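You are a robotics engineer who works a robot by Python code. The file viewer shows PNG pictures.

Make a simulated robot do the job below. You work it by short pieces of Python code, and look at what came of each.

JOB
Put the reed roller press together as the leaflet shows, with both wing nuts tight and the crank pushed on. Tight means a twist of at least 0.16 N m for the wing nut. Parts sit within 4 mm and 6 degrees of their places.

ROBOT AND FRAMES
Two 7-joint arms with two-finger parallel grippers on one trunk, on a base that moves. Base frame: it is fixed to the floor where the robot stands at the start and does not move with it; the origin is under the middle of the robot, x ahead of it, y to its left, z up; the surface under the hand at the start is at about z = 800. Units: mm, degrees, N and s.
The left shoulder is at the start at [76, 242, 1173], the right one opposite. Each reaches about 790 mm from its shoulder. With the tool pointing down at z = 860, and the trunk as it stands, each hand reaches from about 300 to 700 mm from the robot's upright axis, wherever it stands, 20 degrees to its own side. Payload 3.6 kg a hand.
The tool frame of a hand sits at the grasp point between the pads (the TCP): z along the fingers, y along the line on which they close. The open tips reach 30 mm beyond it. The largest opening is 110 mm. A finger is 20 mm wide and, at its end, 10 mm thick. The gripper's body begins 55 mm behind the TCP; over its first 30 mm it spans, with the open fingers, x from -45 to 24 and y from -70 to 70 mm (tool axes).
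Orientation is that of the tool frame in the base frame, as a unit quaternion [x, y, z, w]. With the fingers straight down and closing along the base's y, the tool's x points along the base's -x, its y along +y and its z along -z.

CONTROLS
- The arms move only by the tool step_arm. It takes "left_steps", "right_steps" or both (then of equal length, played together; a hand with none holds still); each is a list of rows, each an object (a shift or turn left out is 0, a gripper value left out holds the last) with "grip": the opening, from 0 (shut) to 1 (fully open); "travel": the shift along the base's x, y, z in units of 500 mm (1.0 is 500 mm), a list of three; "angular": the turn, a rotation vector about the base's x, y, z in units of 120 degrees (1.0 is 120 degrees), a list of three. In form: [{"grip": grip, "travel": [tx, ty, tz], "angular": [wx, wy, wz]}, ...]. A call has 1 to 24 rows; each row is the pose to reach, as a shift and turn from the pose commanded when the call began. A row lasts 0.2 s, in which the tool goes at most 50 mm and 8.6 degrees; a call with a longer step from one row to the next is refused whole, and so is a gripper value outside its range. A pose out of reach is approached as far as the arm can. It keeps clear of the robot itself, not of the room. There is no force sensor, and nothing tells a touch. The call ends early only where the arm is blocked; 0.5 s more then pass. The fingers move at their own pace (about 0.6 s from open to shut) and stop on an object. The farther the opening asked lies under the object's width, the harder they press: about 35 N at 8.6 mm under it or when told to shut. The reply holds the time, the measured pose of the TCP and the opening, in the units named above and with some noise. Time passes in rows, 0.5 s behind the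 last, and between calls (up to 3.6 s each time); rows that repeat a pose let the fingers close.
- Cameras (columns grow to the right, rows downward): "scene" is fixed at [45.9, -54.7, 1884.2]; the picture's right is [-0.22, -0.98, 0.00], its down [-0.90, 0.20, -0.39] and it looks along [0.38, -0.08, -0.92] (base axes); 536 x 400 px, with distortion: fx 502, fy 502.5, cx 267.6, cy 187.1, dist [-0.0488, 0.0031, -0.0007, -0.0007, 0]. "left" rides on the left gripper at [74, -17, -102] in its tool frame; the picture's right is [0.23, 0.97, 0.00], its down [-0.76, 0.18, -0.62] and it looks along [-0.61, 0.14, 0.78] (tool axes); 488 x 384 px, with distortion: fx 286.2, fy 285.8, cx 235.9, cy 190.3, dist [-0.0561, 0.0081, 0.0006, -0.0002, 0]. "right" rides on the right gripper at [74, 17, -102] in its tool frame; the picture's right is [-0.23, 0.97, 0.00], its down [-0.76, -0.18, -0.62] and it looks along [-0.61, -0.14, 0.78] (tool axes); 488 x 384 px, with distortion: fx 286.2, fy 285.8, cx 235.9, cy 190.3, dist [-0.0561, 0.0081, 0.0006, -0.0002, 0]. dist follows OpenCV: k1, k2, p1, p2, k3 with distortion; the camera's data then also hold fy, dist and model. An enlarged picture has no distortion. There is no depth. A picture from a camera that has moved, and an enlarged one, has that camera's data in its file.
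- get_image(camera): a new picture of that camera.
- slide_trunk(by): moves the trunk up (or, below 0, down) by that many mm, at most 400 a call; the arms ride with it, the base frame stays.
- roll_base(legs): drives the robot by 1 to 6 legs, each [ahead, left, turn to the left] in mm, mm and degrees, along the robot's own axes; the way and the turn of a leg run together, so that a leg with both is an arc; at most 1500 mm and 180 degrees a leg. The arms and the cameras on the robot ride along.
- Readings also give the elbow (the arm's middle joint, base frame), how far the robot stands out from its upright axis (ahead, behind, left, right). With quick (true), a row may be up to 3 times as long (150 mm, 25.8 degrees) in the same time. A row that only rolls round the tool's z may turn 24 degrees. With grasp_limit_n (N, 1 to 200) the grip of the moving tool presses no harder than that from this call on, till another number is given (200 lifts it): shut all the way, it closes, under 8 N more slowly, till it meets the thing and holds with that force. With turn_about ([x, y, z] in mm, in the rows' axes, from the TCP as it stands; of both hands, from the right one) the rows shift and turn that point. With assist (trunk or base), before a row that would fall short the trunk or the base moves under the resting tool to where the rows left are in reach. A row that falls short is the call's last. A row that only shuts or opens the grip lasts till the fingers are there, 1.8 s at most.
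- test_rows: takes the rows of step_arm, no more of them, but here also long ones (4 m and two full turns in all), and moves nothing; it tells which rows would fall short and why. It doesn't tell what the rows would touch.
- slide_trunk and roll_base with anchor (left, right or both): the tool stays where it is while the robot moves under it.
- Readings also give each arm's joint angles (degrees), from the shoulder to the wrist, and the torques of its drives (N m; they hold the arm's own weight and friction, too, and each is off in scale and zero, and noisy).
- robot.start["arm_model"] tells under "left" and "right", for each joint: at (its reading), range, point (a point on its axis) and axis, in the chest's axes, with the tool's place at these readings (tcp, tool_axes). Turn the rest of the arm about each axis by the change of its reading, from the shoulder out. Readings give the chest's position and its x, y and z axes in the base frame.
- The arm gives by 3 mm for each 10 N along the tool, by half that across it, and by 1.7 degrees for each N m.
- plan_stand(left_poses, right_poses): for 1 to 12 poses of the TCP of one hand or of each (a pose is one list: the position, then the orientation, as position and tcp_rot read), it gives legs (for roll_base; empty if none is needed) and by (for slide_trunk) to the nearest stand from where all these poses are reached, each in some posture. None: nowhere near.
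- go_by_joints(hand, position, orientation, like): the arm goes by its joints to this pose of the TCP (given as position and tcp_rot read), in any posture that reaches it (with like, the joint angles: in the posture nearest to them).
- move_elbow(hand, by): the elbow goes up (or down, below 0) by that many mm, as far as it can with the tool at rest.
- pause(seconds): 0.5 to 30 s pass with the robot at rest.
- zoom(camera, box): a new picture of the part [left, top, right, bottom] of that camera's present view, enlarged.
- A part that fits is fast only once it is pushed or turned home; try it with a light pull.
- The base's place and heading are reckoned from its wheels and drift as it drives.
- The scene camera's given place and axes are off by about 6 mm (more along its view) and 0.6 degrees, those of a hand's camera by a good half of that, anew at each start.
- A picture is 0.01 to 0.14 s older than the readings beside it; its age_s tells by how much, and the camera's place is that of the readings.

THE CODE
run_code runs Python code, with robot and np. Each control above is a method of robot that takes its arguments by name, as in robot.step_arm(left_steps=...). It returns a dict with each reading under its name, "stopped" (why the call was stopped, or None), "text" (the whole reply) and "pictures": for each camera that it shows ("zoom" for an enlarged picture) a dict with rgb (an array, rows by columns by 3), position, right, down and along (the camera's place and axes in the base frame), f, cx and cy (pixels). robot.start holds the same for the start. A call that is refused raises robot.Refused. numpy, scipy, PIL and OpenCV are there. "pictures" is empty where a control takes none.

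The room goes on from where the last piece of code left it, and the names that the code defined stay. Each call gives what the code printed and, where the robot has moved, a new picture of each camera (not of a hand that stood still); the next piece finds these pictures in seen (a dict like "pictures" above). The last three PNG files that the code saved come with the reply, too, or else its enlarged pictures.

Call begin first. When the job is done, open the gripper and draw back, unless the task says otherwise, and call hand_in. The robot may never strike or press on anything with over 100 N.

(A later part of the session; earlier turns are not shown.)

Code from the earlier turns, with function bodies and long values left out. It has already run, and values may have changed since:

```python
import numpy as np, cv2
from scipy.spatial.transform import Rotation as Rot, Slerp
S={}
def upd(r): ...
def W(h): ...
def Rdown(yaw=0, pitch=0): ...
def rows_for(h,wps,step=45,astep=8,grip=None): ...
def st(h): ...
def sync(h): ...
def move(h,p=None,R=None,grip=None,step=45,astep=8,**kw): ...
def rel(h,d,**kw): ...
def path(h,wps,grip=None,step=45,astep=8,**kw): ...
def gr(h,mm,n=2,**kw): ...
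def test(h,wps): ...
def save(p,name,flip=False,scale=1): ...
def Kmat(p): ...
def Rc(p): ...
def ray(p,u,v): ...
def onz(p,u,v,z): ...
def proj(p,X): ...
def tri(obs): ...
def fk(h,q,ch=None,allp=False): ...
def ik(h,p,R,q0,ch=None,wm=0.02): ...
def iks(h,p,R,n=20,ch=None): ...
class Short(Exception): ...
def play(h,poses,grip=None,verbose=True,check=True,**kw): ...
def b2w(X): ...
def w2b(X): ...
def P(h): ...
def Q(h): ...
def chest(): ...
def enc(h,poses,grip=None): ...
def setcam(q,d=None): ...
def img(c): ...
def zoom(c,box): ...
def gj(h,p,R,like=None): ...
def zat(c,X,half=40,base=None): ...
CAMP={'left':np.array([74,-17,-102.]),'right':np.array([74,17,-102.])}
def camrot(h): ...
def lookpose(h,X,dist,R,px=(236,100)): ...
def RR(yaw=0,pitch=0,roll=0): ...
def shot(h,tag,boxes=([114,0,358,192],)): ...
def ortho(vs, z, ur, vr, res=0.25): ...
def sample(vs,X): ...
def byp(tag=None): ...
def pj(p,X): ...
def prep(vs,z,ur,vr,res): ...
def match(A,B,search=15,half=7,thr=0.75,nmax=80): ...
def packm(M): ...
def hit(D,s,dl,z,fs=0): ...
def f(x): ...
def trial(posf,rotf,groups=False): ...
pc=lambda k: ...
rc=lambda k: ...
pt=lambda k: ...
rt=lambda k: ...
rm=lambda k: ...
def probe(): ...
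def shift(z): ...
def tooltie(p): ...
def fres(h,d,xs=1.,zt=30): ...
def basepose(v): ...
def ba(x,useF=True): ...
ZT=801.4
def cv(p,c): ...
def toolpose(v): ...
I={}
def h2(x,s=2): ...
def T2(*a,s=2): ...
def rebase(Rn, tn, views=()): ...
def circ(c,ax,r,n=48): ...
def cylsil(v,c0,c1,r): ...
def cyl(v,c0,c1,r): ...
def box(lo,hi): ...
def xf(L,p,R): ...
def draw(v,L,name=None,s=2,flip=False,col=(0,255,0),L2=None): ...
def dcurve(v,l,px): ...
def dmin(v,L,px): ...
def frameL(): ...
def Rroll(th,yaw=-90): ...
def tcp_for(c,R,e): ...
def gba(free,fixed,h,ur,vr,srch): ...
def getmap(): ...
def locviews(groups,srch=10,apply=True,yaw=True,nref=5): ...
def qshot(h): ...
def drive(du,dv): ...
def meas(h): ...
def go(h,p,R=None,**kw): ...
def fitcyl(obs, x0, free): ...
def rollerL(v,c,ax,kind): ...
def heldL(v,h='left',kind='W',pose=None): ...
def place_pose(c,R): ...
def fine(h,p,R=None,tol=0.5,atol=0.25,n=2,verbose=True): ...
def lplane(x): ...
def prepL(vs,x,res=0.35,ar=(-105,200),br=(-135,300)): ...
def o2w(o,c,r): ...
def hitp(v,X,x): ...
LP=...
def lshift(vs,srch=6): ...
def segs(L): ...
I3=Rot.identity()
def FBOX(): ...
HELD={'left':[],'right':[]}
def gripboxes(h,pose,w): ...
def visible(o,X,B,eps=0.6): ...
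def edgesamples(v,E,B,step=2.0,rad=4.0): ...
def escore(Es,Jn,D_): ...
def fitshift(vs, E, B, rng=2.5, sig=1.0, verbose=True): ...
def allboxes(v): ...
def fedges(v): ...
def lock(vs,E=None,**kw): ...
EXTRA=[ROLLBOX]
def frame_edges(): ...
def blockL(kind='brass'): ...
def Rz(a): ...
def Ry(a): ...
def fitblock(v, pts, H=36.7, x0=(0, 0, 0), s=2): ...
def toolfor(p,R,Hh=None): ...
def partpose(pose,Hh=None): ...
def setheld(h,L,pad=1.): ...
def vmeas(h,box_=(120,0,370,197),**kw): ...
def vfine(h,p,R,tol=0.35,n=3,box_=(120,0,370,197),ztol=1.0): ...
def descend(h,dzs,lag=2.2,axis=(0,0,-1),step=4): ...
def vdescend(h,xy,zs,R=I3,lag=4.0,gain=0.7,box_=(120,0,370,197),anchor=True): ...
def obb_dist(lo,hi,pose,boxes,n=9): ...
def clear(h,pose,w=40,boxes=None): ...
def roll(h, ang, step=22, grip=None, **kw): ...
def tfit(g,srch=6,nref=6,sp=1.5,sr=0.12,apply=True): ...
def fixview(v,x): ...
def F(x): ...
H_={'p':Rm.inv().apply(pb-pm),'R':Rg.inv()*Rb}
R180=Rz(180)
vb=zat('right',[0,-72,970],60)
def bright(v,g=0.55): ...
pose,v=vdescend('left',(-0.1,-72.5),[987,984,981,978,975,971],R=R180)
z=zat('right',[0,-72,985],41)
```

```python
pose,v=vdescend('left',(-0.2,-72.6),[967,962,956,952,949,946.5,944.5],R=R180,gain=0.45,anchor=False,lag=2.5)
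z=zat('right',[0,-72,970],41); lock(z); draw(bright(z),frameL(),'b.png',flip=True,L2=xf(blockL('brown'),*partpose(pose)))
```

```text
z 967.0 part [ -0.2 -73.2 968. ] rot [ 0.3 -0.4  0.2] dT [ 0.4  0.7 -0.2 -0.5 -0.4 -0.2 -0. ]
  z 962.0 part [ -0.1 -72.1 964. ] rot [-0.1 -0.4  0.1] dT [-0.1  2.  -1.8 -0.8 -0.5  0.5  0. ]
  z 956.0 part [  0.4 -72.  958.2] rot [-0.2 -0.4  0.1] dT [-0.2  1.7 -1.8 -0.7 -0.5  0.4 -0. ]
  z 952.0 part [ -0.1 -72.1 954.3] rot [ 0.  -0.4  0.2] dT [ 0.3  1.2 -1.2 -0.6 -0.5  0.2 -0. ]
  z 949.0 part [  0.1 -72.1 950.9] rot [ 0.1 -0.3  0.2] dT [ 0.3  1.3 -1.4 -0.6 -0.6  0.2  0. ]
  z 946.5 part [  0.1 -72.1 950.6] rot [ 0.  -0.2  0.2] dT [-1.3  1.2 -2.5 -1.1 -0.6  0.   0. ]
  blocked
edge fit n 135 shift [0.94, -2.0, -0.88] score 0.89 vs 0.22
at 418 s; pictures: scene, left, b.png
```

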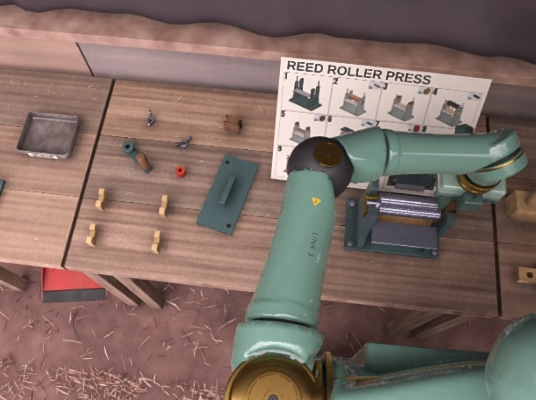

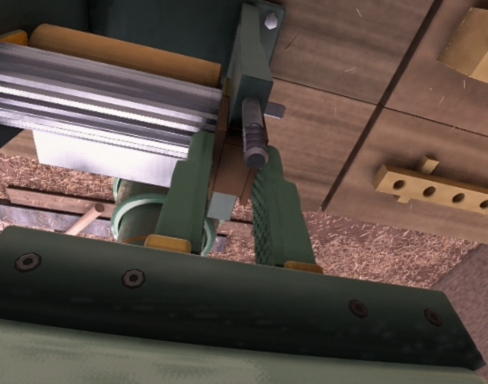

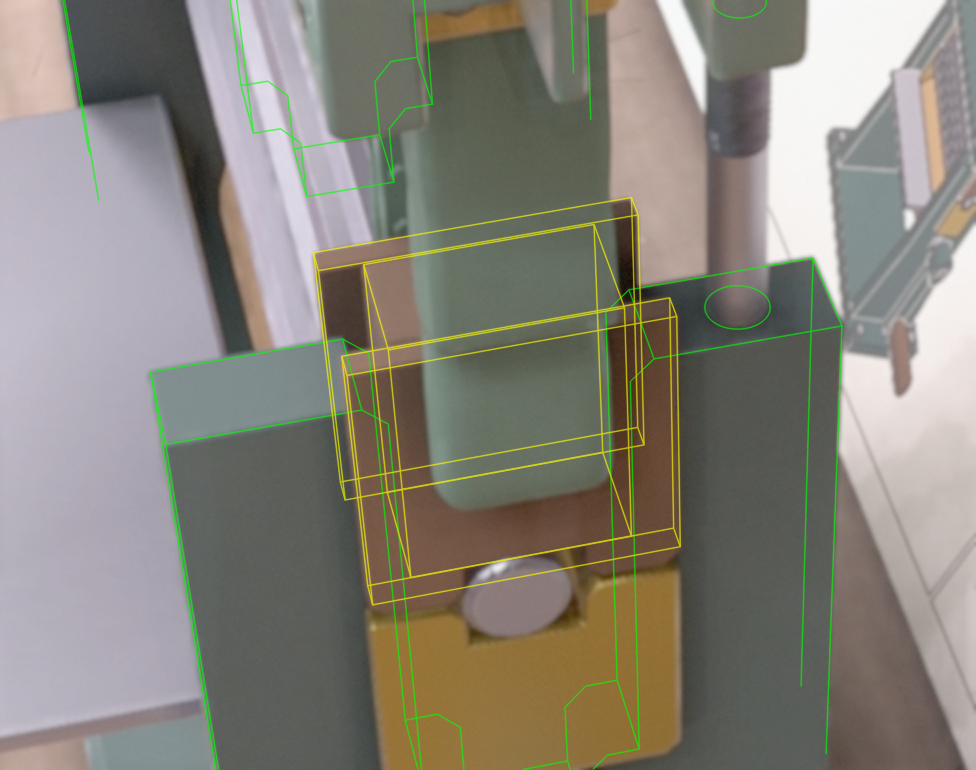

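```python
rel('left',[0,0,2.0],verbose=False); gr('left',34,n=3,verbose=False)
rel('left',[0,0,25],step=10,verbose=False); rel('left',[0,0,80],step=30)
HELD['left']=[]
EXTRA.append((np.array([0,-72.5,947]),I3,np.array([-20,-11.5,0]),np.array([20,11.5,43])))
z=zat('right',[0,-72,970],41); lock(z); I['s3']=z; draw(bright(z),frameL(),'b.png',flip=True,L2=xf(blockL('brown'),np.array([0,-72.5,950.6]),I3))
move('left',[0,300,1100],RR(-150,0),grip=1.0)
save(zoom('scene',[250,250,536,400]),'a.png',scale=2)
```

```text
left pos [  -1.4  -73.9 1109.3] err [-0.1 -1.   3.5] rot err [-0.2  0.3 -0.2] w 33.6 J [ 102.9   -1.   -94.    80.  -115.   105.8   46.6]
edge fit n 145 shift [0.31, -2.5, -1.0] score 0.89 vs 0.48
left pos [   1.1  299.3 1104.8] err [ 1.1 -0.7  4.8] rot err [-0.4 -0.  -0.4] w 110.0 J [ 106.2   60.3  -98.5  109.  -118.9  108.2   42.7]
at 424 s; pictures: scene, left, b.png, a.png
```

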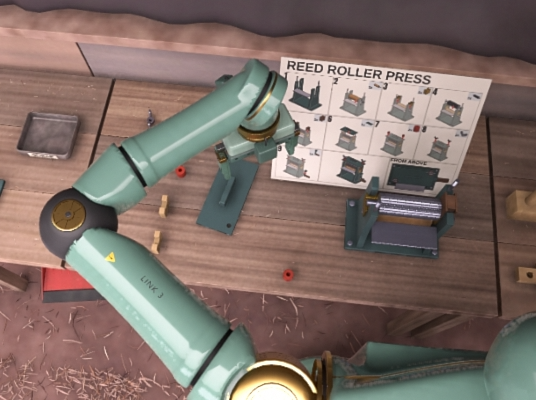

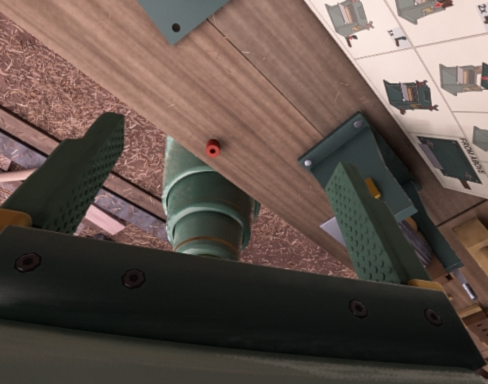

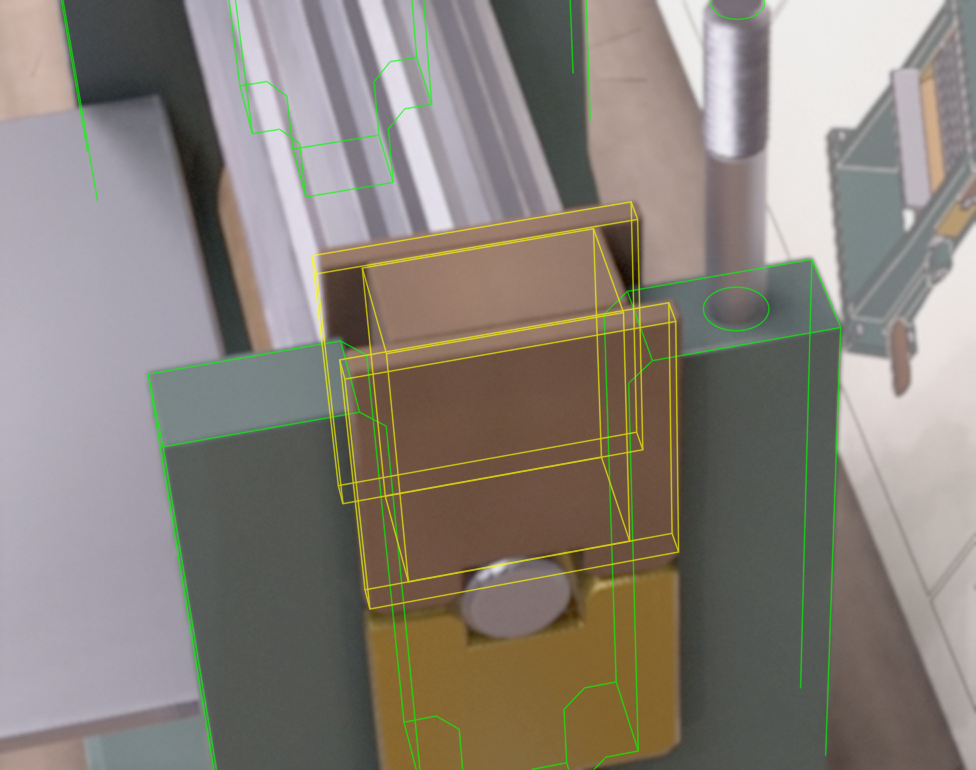

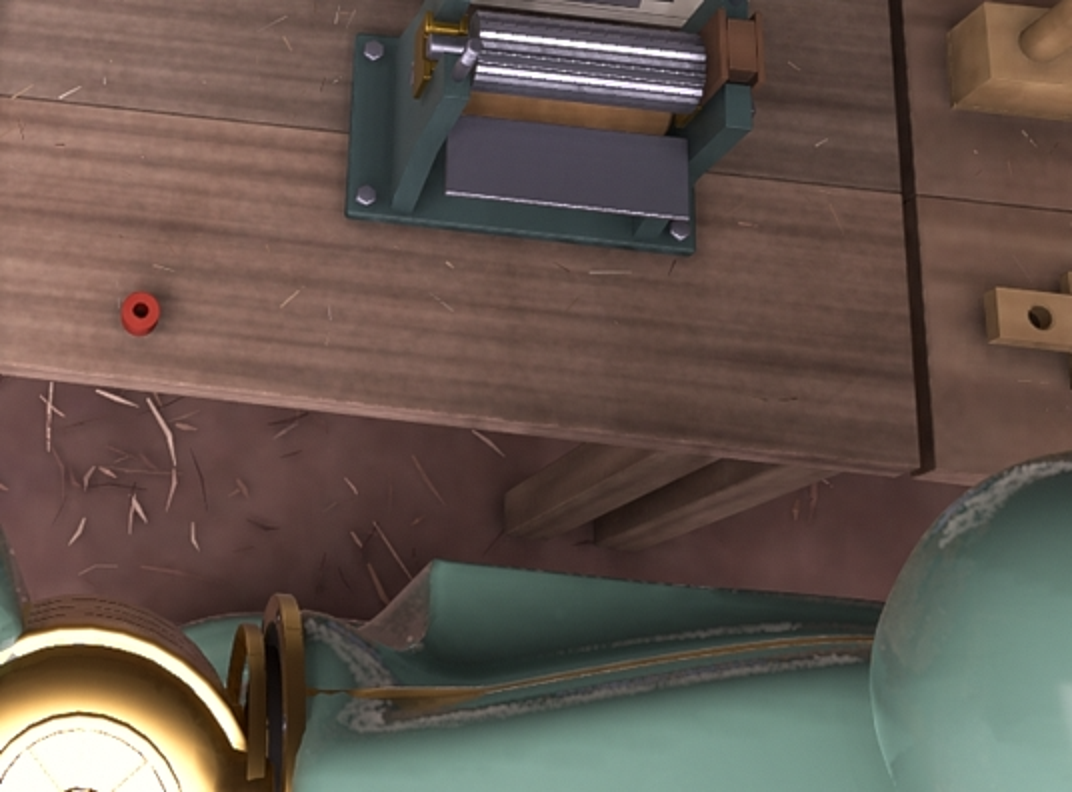

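```python
move('left',[0,230,1110],RR(-100,0))
drive(0,178); drive(50,0)
upd(robot.slide_trunk(by=-50)); sync('left');sync('right'); print(chest()[0],S['stands out'])
move('right',[-70,-230,1150],RR(85,5))
R=RR(-100,-5); move('left',lookpose('left',[120,450,801],380,R),R)
ga,gb=qshot('left'),qshot('right')
locviews([ga,gb])
vb=zat('right',[0,-40,970],80); print(lock(vb)); draw(vb,frameL(),'a.png',flip=True)
```

```text
left pos [   2.9  229.1 1110.1] err [ 2.9 -0.9  0.1] rot err [-0.3 -0.4 -0.2] w 110.0 J [  99.9   50.6  -89.6  110.  -122.8  113.2  101.4]
base [-437.8  162.7    0. ] -19.1
base [-389.4  167.5    0. ] -19.5
[-341.6  167.1 1216.3] [512.0, 308.0, 537.0, 588.0]
right pos [ -67.8 -228.7 1152.1] err [2.2 1.3 2.1] rot err [-0.  -0.1  0.2] w 109.7 J [ 105.1   90.9  -70.9  125.3 -123.1  139.1   80.8]
left pos [ 115.3  489.5 1053.7] err [ 2.5  1.9 -4.4] rot err [-0.2  0.1 -0.1] w 110.0 J [  99.8   54.2  -88.2   97.3 -132.   118.8   82.1]
matches 80 median shift [-2.54, -2.27, 0.0]
matches 24 median shift [-0.57, -0.66, 0.0]
fix [-2.28, -2.36, 0.12] at [115.1 362.7 801.4] inl 79 / 104 med 0.25
edge fit n 191 shift [0.0, -1.12, -0.69] score 0.83 vs 0.68
[-0.   1.1  0.7]
at 436 s; pictures: scene, right, left, a.png
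```

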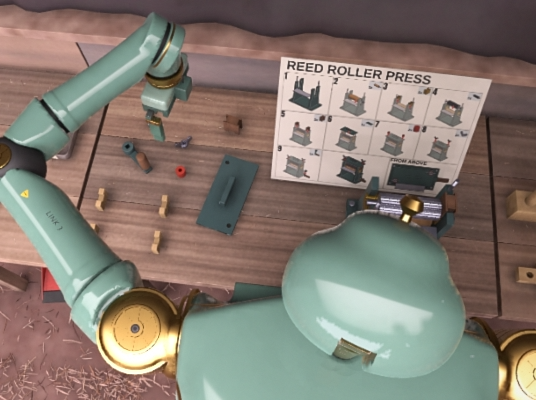

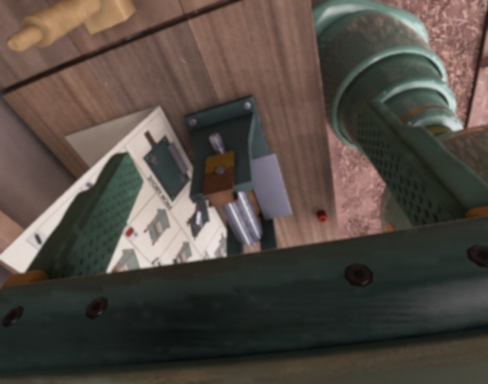

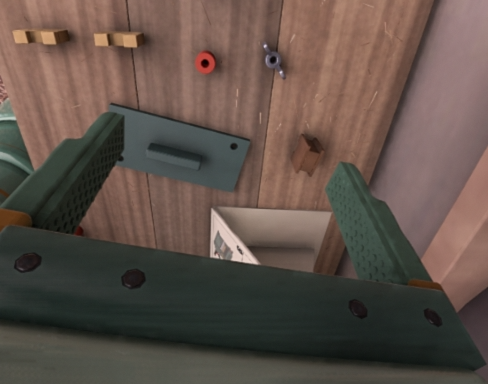

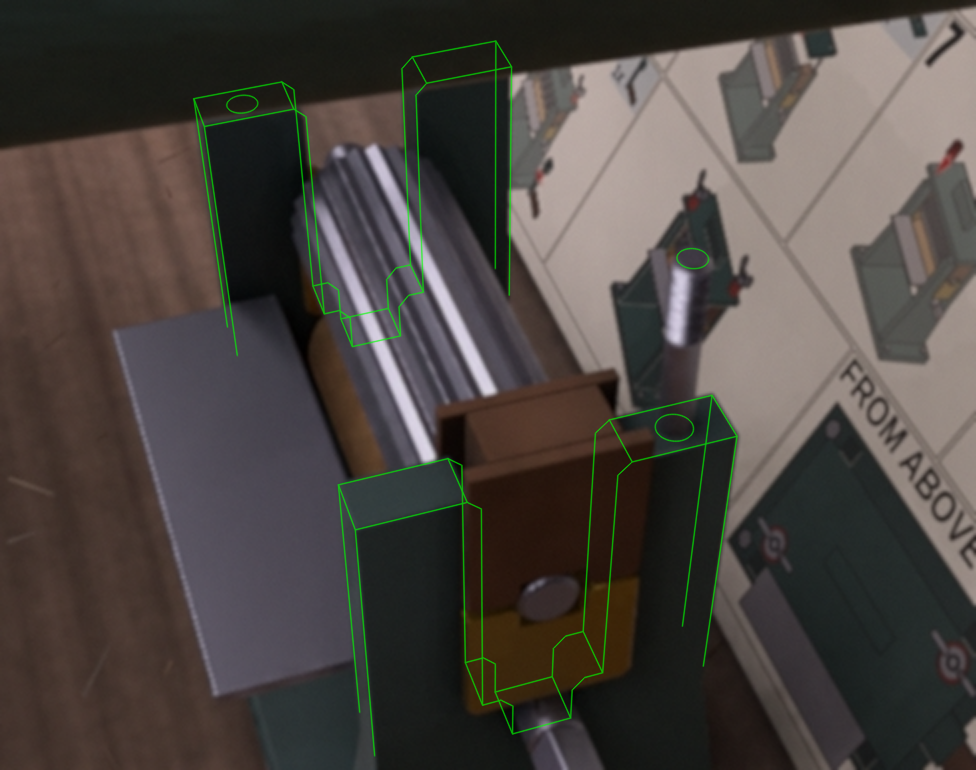

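```python
pl=img('left'); sc=img('scene')
print('table rear',onz(pl,400,100,ZT),onz(sc,240,100,ZT))
def uz(a,b):
    (o1,w1),(o2,w2)=a,b; t=np.linalg.solve(np.array([[w1[0],-w2[0]],[w1[2],-w2[2]]]),np.array([o2[0]-o1[0],o2[2]-o1[2]])); return o1+w1*t[0]
print('ledge bottom',uz(ray(pl,455,215),ray(sc,240,62)))
I['n2a']=zat('left',[213,410,820],41); save(bright(I['n2a'],0.8),'a.png',scale=2)
I['w1a']=zat('left',[150,518,810],41); I['red2a']=zat('left',[75,510,810],41)
save(zoom('scene',[160,0,320,120]),'b.png')
```

```text
table rear [326.9 465.2 801.4] [291.5 404.1 801.4]
ledge bottom [ 224.1  473.4 1049.6]
at 436 s; pictures: a.png, b.png
```

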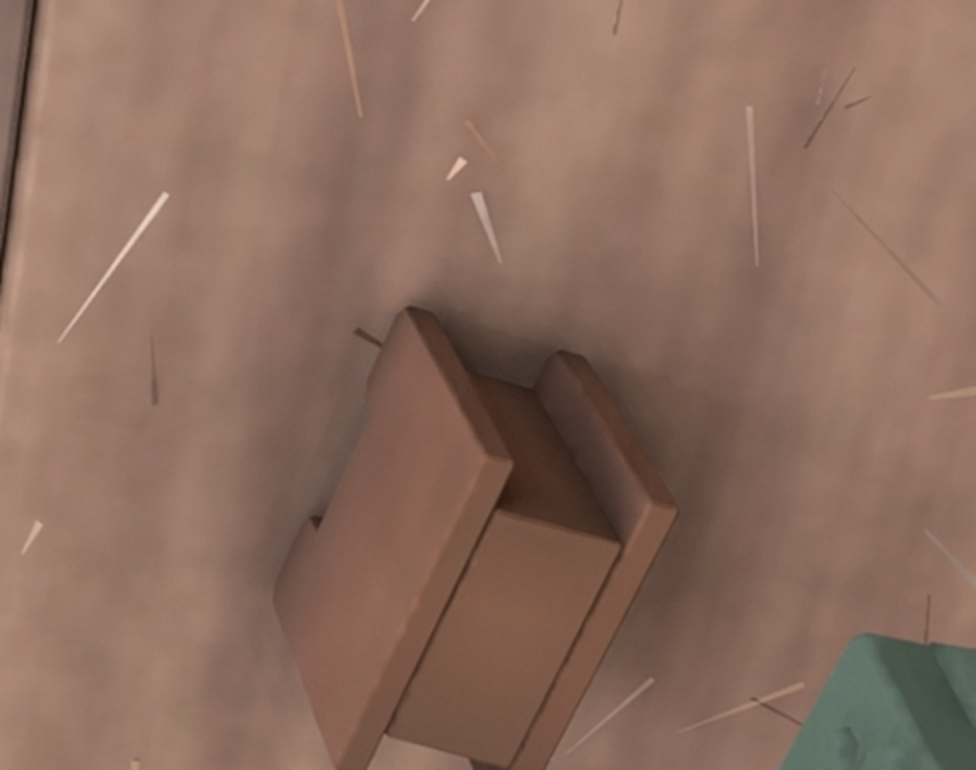

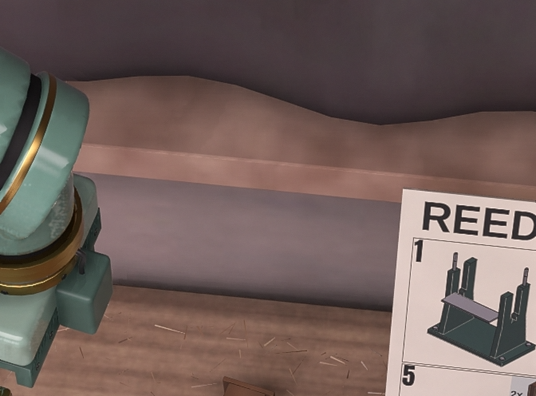

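```python
save(pl,'a.png',scale=2)
for pa in [(488,100),(450,185),(430,215),(440,200)]:
    print(pa,onz(pl,*pa,0),onz(sc,240,57,0))
```

```text
(488, 100) [1212.8  296.2    0. ] [1027.5  556.3    0. ]
(450, 185) [1249.1 -132.9    0. ] [1027.5  556.3    0. ]
(430, 215) [1230.3 -327.4    0. ] [1027.5  556.3    0. ]
(440, 200) [1239.8 -226.8    0. ] [1027.5  556.3    0. ]
at 436 s; pictures: a.png
```

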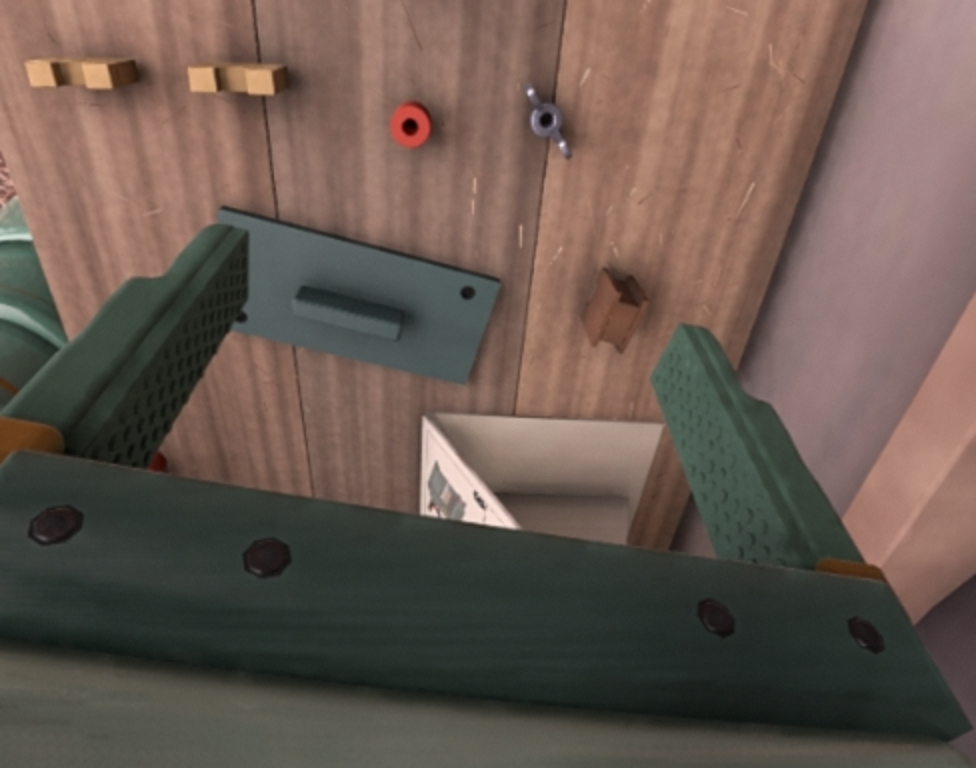

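```python
print('grey/pink',uz(ray(pl,487,146),ray(sc,240,57)),uz(ray(pl,421,257),ray(sc,240,57)))
print('pink top edge',uz(ray(pl,487,200),ray(sc,240,50)),uz(ray(pl,437,283),ray(sc,240,50)))
print('wavy',uz(ray(pl,475,295),ray(sc,240,30)))
HB=39.0
pb,Rb=fitblock(I['n2a'],[((-19.7,-11.25),(487,456)),((-19.7,-7.85),(515,463)),((-19.7,7.85),(653,503)),((-19.7,11.25),(680,511)),((14.2,-7.3),(386,736)),((14.2,7.3),(510,769))],H=HB,x0=(213,410,-100))
draw(bright(I['n2a'],0.8),xf(blockL('brown'),pb,Rb),'a.png')
```

```text
grey/pink [278.1 489.1 994.3] [279.3 383.6 992.6]
pink top edge [ 284.8  456.8 1009.6] [ 275.8  385.1 1021.2]
wavy [ 341.5  349.3 1005.9]
[215.42, 389.69, -103.31] [-0.4 -0.2  0.5  0.6 -0.7 -0.1  0.4  0.1  0.8 -0.1 -0.7 -0.4]
at 436 s; pictures: a.png
```

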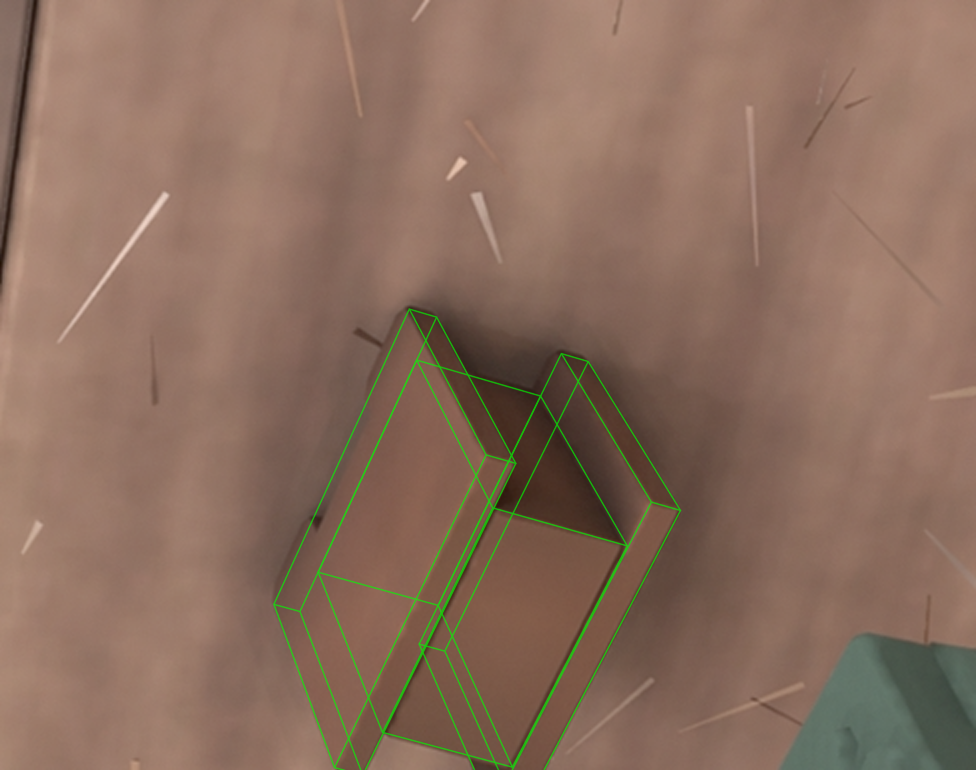

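```python
print('leaf corner',onz(pl,h2(424),h2(416),803),onz(pl,h2(664),h2(423),803))
tl=tooltie(pl)
for px in [(5,227),(443,291)]:
    o,w=ray(tl,*px); print('rail',o+w*(-55-o[2])/w[2])
o_,a_,b_=lplane(LP); Rl=Rot.from_matrix(np.array([np.cross(b_,a_),b_,a_]).T)
ROOM=[(o_,Rl,np.array([0,-137,-112.]),np.array([60,300,200.])),(np.zeros(3),I3,np.array([275,-800,985.]),np.array([400,1200,1025.])),(np.zeros(3),I3,np.array([335,-800,0.]),np.array([400,1200,2000.])),(np.zeros(3),I3,np.array([55,-800,800.]),np.array([105,-275,1110.]))]
def clear(h,pose,w=40,boxes=None):
    boxes=boxes or FBOX()+EXTRA+ROOM+[(np.zeros(3),I3,np.array([-56,-105,800.]),np.array([56,105,818.]))]
    c=CAMP[h]
    parts={'rail':((-25,-70,-85),(25,70,-55)),'motor':((-45,-45,-125),(-20,45,-55)),'body':((-35,-72,-125),(35,72,-80)),'cam':(c-[18,18,22],c+[18,18,14]),'fing':((-10,w/2,-55),(10,w/2+14,30)),'fing2':((-10,-w/2-14,-55),(10,-w/2,30)),'wrist':((-50,-50,-240),(50,50,-125))}
    return {k:float(round(obb_dist(a,b,pose,boxes,n=6),1)) for k,(a,b) in parts.items()}
Rg=Rb*Rz(90)*Ry(-25)*RR(0); dirh=Rg.apply([0,0,1]);dirh[2]=0;dirh/=np.linalg.norm(dirh);print(dirh,Rg.apply([1,0,0]))
tip=pb+[0,0,HB-19]+dirh*4.3; pg=tip-Rg.apply([0,0,30])
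for d in ([0,0,0],[0,0,30],[-20,10,60],[-50,30,120]): print(d,clear('left',(pg+d,Rg),w=58))
print(ik('left',pg,Rg,[90,50,-90,80,-130,110,160]),ik('left',pg,Rg,[90,50,-90,80,-130,110,-160]),S['left_joint angles'])
```

```text
leaf corner [ 91.8 282.3 803. ] [281.9 284.8 803. ]
rail [ 22.9 -54.2 -55. ]
rail [ 23.9  52.3 -55. ]
[ 1.  -0.2  0. ] [-0.9  0.2 -0.4]
[0, 0, 0] {'rail': 24.1, 'motor': 44.4, 'body': 22.5, 'cam': 83.3, 'fing': 96.7, 'fing2': 49.9, 'wrist': 45.3}
[0, 0, 30] {'rail': 24.1, 'motor': 44.4, 'body': 22.5, 'cam': 89.9, 'fing': 88.7, 'fing2': 48.1, 'wrist': 49.1}
[-20, 10, 60] {'rail': 36.3, 'motor': 54.3, 'body': 42.7, 'cam': 117.0, 'fing': 92.7, 'fing2': 55.3, 'wrist': 75.5}
[-50, 30, 120] {'rail': 87.4, 'motor': 91.1, 'body': 98.8, 'cam': 171.5, 'fing': 95.2, 'fing2': 75.1, 'wrist': 131.3}
(array([  48. ,   29.3,  -44.1,   79.9, -164. ,   85. ,  172. ]), np.float64(5.624102472429647)) (array([  90. ,   35.6, -116.1,   81.1, -124.6,   46.5, -144.9]), np.float64(0.0031143235115122796)) [99.8, 54.2, -88.2, 97.5, -132.2, 118.8, 82.4]
at 436 s; pictures: none, as the robot has not moved
```

```python
Rg=Rb*Rz(90)*Ry(-25)*RR(180); pg=tip-Rg.apply([0,0,30])
for d in ([0,0,0],[0,0,30],[-20,10,60],[-50,30,120]): print(d,clear('left',(pg+d,Rg),w=58))
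path('left',[(pg+[-60,40,150],Rg),(pg+[-20,10,65],Rg),(pg+[0,0,35],Rg)],grip=58/110,step=30)
fine('left',pg+[0,0,30],Rg,n=1)
v=zat('left',pb+[0,0,25],80); draw(v,xf(blockL('brown'),pb,Rb),'a.png')
```

```text
[0, 0, 0] {'rail': 24.1, 'motor': 57.5, 'body': 22.5, 'cam': 20.8, 'fing': 49.9, 'fing2': 96.7, 'wrist': 45.3}
[0, 0, 30] {'rail': 24.1, 'motor': 57.5, 'body': 22.5, 'cam': 14.7, 'fing': 48.1, 'fing2': 88.7, 'wrist': 49.1}
[-20, 10, 60] {'rail': 36.3, 'motor': 75.0, 'body': 42.7, 'cam': 34.8, 'fing': 55.3, 'fing2': 92.7, 'wrist': 75.5}
[-50, 30, 120] {'rail': 87.4, 'motor': 124.6, 'body': 98.8, 'cam': 89.8, 'fing': 75.1, 'fing2': 95.2, 'wrist': 131.3}
left pos [208.2 390.1 881.2] err [ 0.9 -1.5 -2.4] rot err [-0.1 -0.2 -0.2] w 58.2 J [  80.1   40.2  -93.6   84.6 -135.5   63.3   22.7]
left fine [208.5 393.2 878.3] left err [ 1.2  1.6 -0.3] [0.06, 0.42, -0.05] n 1 w 58.2
at 443 s; pictures: scene, left, a.png
```

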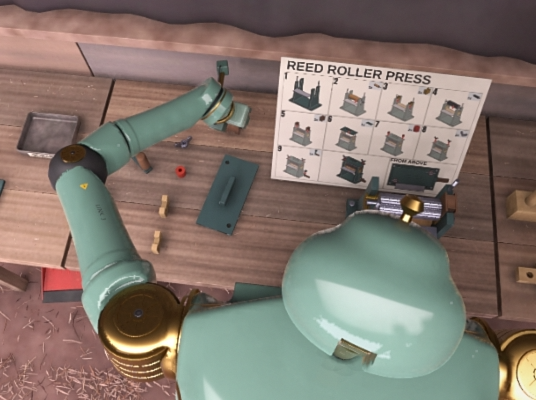

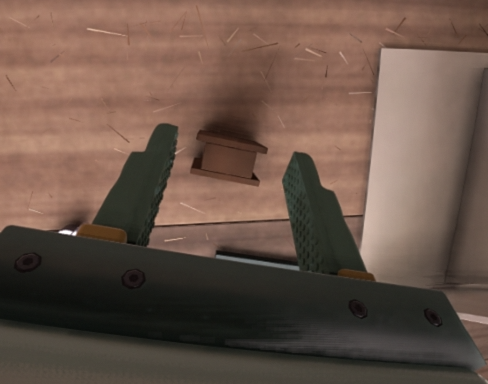

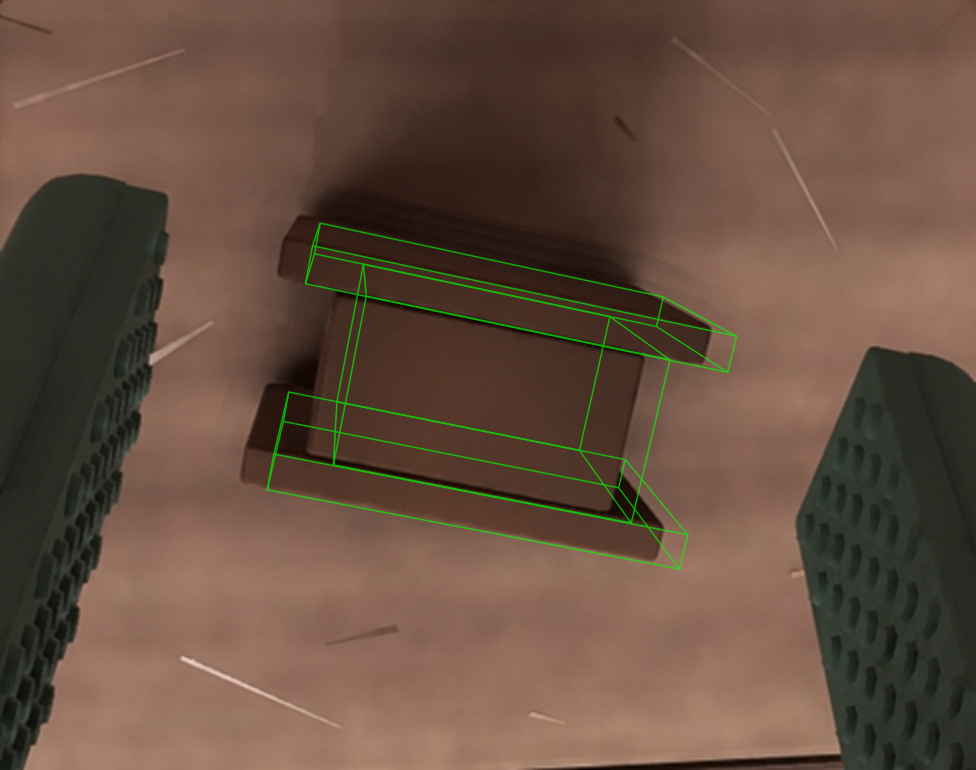

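```python
pb=pb+Rg.apply([0,-2.4,0]); pg=pg+Rg.apply([0,-2.4,0])
move('left',pg+[0,0,3],Rg,step=12,verbose=False); fine('left',pg,Rg,n=2)
gr('left',0,n=4); pm,Rm=meas('left')
H_={'p':Rm.inv().apply(pb-pm),'R':Rg.inv()*Rb}; H_['p'][1]=0; print(H_['p'])
rel('left',[0,0,12],step=8,verbose=False); rel('left',[-25,5,45],step=20)
v=tooltie(zoom('left',[160,70,320,200])); draw(v,xf(blockL('brown'),H_['p'],H_['R']),'a.png')
```

```text
left fine [207.4 394.4 848.3] left err [-0.4  0.5 -0.3] [0.06, -0.14, -0.11] n 2 w 58.2
left pos [208.5 394.3 847.8] err [ 1.1 -0.2 -0.5] rot err [-0.3  0.1  0.2] w 39.3 J [  76.    39.   -93.3   81.  -136.1   59.    23.1]
[-13.4   0.   46.1]
left pos [184.6 399.2 906.4] err [ 2.2 -0.2  1.1] rot err [-0.3  0.3  0.2] w 39.3 J [  81.9   45.5  -93.1   93.6 -136.8   67.3   24.1]
at 451 s; pictures: scene, left, a.png
```

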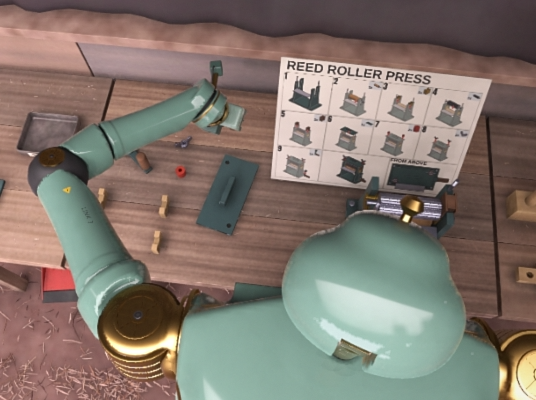

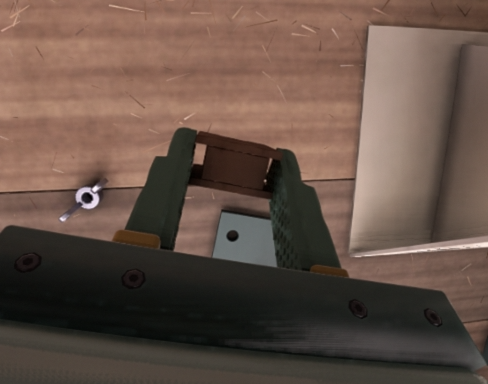

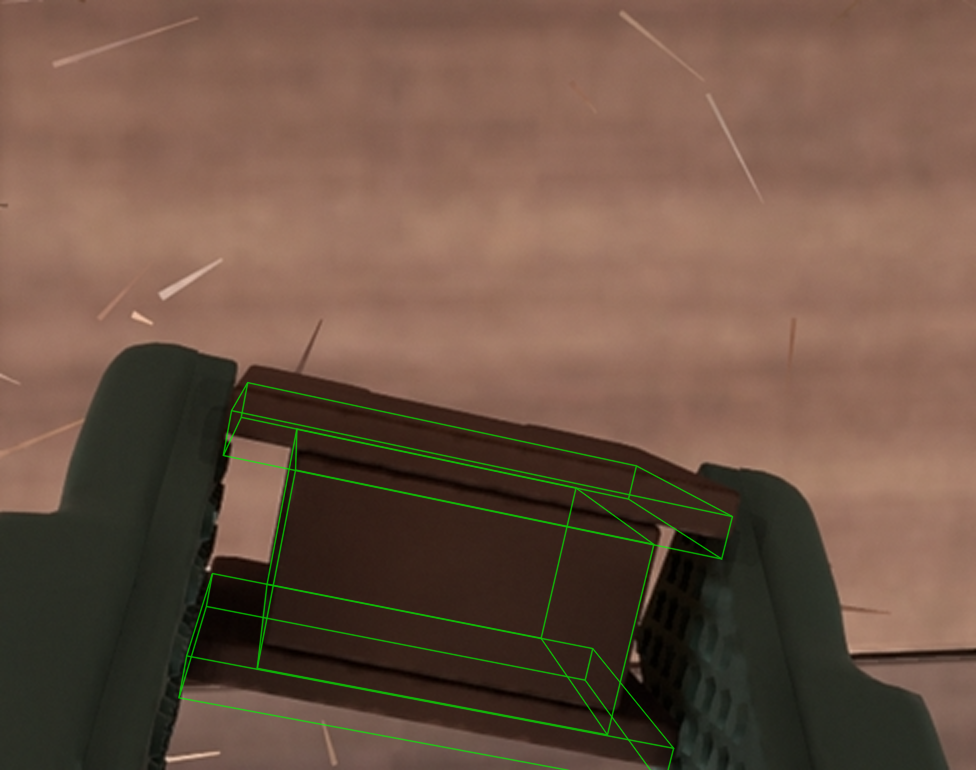

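```python
H_['p']=H_['p']+[1.6,0,0.6]
pn=np.array([-45,262,ZT]);Rn_=Rz(-165)
path('left',[toolfor([120,420,900],Rb),toolfor([-20,330,900],Rz(-150)),toolfor(pn+[0,0,60],Rn_),toolfor(pn+[0,0,12],Rn_)],step=30)
fine('left',*toolfor(pn+[0,0,5],Rn_),n=1)
ok=descend('left',[3,2,1.5],lag=1.6); print(partpose(meas('left'))[0])
gr('left',56,n=3,verbose=False); rel('left',[0,0,75],step=20)
Rg=Rn_*RR(0); pg=pn+[0,0,HB-13+30]
move('left',pg+[0,0,50],Rg,grip=42/110); fine('left',pg+[0,0,32],Rg,n=1)
v=zat('left',pn+[0,0,25],60); draw(v,xf(blockL('brown'),pn,Rn_),'a.png')
```

```text
left pos [-49.4 269.1 862.2] err [-2.  -1.7  1.5] rot err [-0.1  0.5  0. ] w 39.3 J [  75.1   47.8 -105.1  127.4 -142.7   59.5   -3. ]
left fine [-47.2 270.8 853.2] left err [ 0.1  0.1 -0.4] [0.06, -0.04, -0.25] n 1 w 39.3
  d 3.0 err [ 1.9  1.  -0.4] rot [-0.  -0.1  0. ] dT [-0.1  0.5 -0.3  0.  -0.   0.   0. ] w 39.3
  d 5.0 err [ 2.3 -0.6 -0.5] rot [-0.1 -0.   0. ] dT [-0.9  0.7 -0.7  0.3 -0.   0.2  0.1] w 39.3
  d 6.5 err [1.4 0.  1.4] rot [-0.2  0.1 -0. ] dT [-1.4  0.4 -2.  -1.2 -0.   0.4  0. ] w 39.3
[-43.5 262.  800.9]
left pos [-44.8 269.3 923.8] err [ 2.4 -1.5  2.1] rot err [0.3 0.  0. ] w 56.1 J [  83.5   49.3 -102.1  133.4 -135.7   65.9   -4.6]
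left pos [-42.7 261.5 903.8] err [ 2.3 -0.5 -3.6] rot err [-0.2  0.2  0.1] w 42.1 J [  75.9   32.4  -91.4  123.2 -146.5  108.2   71. ]
left fine [-44.9 261.5 891.5] left err [ 0.1 -0.5  2.1] [-0.06, -0.22, 0.09] n 1 w 42.1
at 466 s; pictures: scene, left, a.png
```

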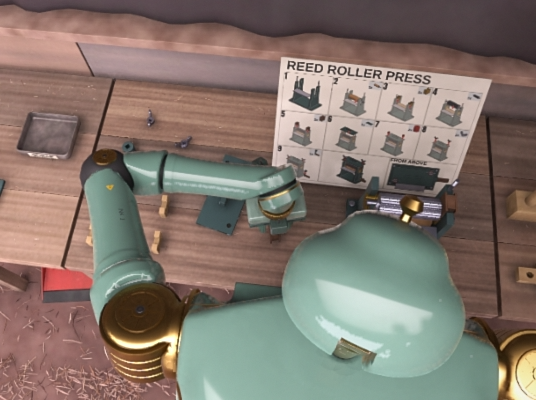

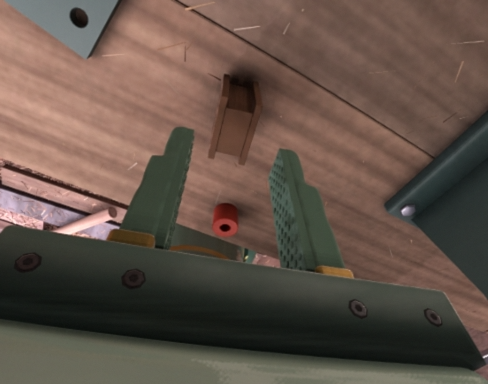

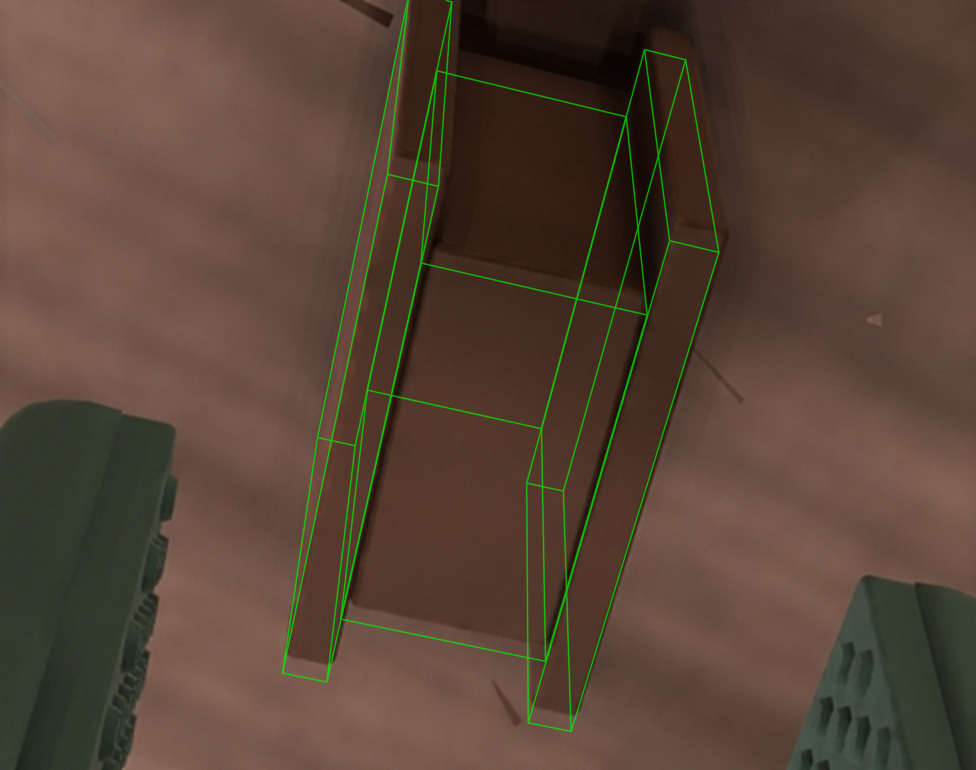

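```python
pb=pn+Rn_.apply([-1.6,0.2,0]);Rb=Rn_;pg=pb+[0,0,HB-13+30]
move('left',pg+[0,0,3],Rg,step=12,verbose=False); fine('left',pg,Rg,n=2)
gr('left',0,n=4); pm,Rm=meas('left')
H_={'p':Rm.inv().apply(pb-pm),'R':Rg.inv()*Rb}; H_['p'][1]=0; print(H_['p'])
rel('left',[0,0,60],step=15); upd(robot.pause(seconds=0.5))
v=tooltie(zoom('left',[170,70,310,220])); I['t6']=v; draw(bright(v,0.8),xf(blockL('brown'),H_['p'],H_['R']),'a.png')
```

```text
left fine [-43.1 262.2 856.5] left err [ 0.3 -0.  -0.9] [-0.33, -0.23, -0.16] n 2 w 42.1
left pos [-42.7 261.2 856.2] err [ 0.4 -1.  -0.3] rot err [ 0.1  0.2 -0.1] w 21.7 J [  70.3   31.9  -94.3  118.8 -151.1  102.5   71.3]
[-0.1  0.  54.9]
left pos [-43.5 262.6 915.7] err [-0.4  0.4 -0.8] rot err [ 0.1  0.2 -0.1] w 21.7 J [  76.9   32.8  -90.8  124.4 -146.   109.    70.9]
at 474 s; pictures: scene, left, a.png
```

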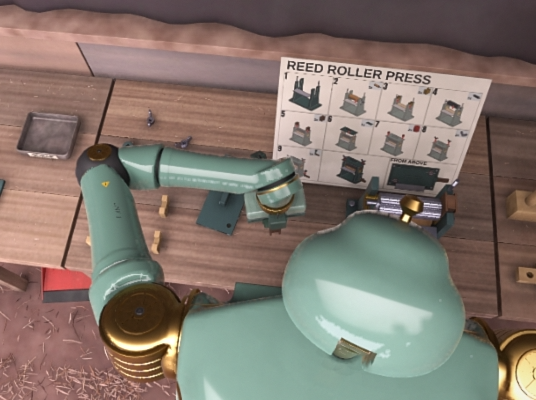

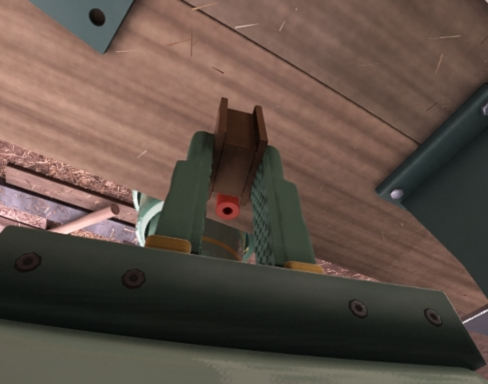

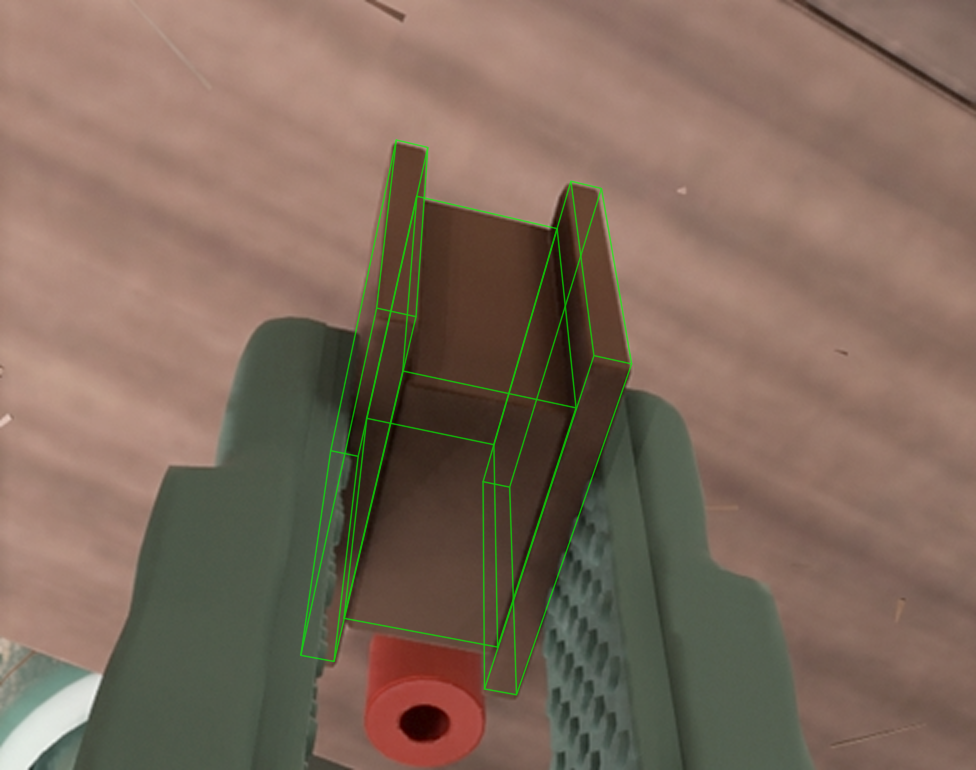

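```python
H_['p']=H_['p']+[-0.3,0,0]
setheld('left',blockL('brown'),pad=0.3)
R=RR(85,28);p=lookpose('right',[0,72,990],340,R,px=(236,150));print(p)
move('right',p,R)
path('left',[toolfor([-20,230,1045],Rz(-175)),toolfor([0,72.5,1045],R180)],step=35)
fine('left',*toolfor([0,72.5,1030],R180),n=1)
move('left',*toolfor([0,72.5,993],R180),step=12,verbose=False)
pose,v=vfine('left',np.array([-0.1,72.5,989]),R180,n=2)
draw(v,frameL(),'a.png',L2=xf(blockL('brown'),*partpose(pose)))
vb=zat('right',[0,30,975],90); lock(vb); z=zat('right',[0,72,995],41); z['p0']=vb['p0'].copy(); setcam(z); draw(bright(z),frameL(),'b.png',flip=True,L2=xf(blockL('brown'),*partpose(pose)))
```

```text
[ -36.9  -98.4 1114. ]
right pos [ -37.3  -99.6 1114.2] err [-0.4 -1.2  0.2] rot err [-0.1  0.4  0.1] w 109.7 J [ 94.5  82.4 -72.  130.3 -92.4  95.  116.1]
left pos [   1.5   72.4 1098. ] err [ 1.2 -0.1 -1.9] rot err [0.1 0.2 0.1] w 21.7 J [ 103.6   -3.8  -82.8   87.8 -124.3  119.8   51.1]
left fine [  -1.    74.9 1087. ] left err [-1.3  2.4  2. ] [0.1, -0.25, 0.12] n 1 w 21.7
edge fit n 54 shift [-0.12, 0.19, 1.32] score 0.86 vs 0.70
  part [ -1.5  70.6 991. ] err [-1.39, -1.87, 1.99] [0.06, -0.14, -0.45]
edge fit n 70 shift [0.75, -0.13, 1.36] score 0.83 vs 0.53
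  part [  0.2  73.6 989. ] err [0.34, 1.11, -0.03] [0.04, 0.35, 0.09]
edge fit n 59 shift [0.63, 0.19, 1.94] score 0.91 vs 0.77
  part [ -0.4  71.5 987.8] err [-0.31, -0.99, -1.17] [0.06, -0.12, 0.08]
edge fit n 174 shift [-0.5, -0.25, -0.94] score 0.87 vs 0.66
at 484 s; pictures: scene, right, left, a.png, b.png
```

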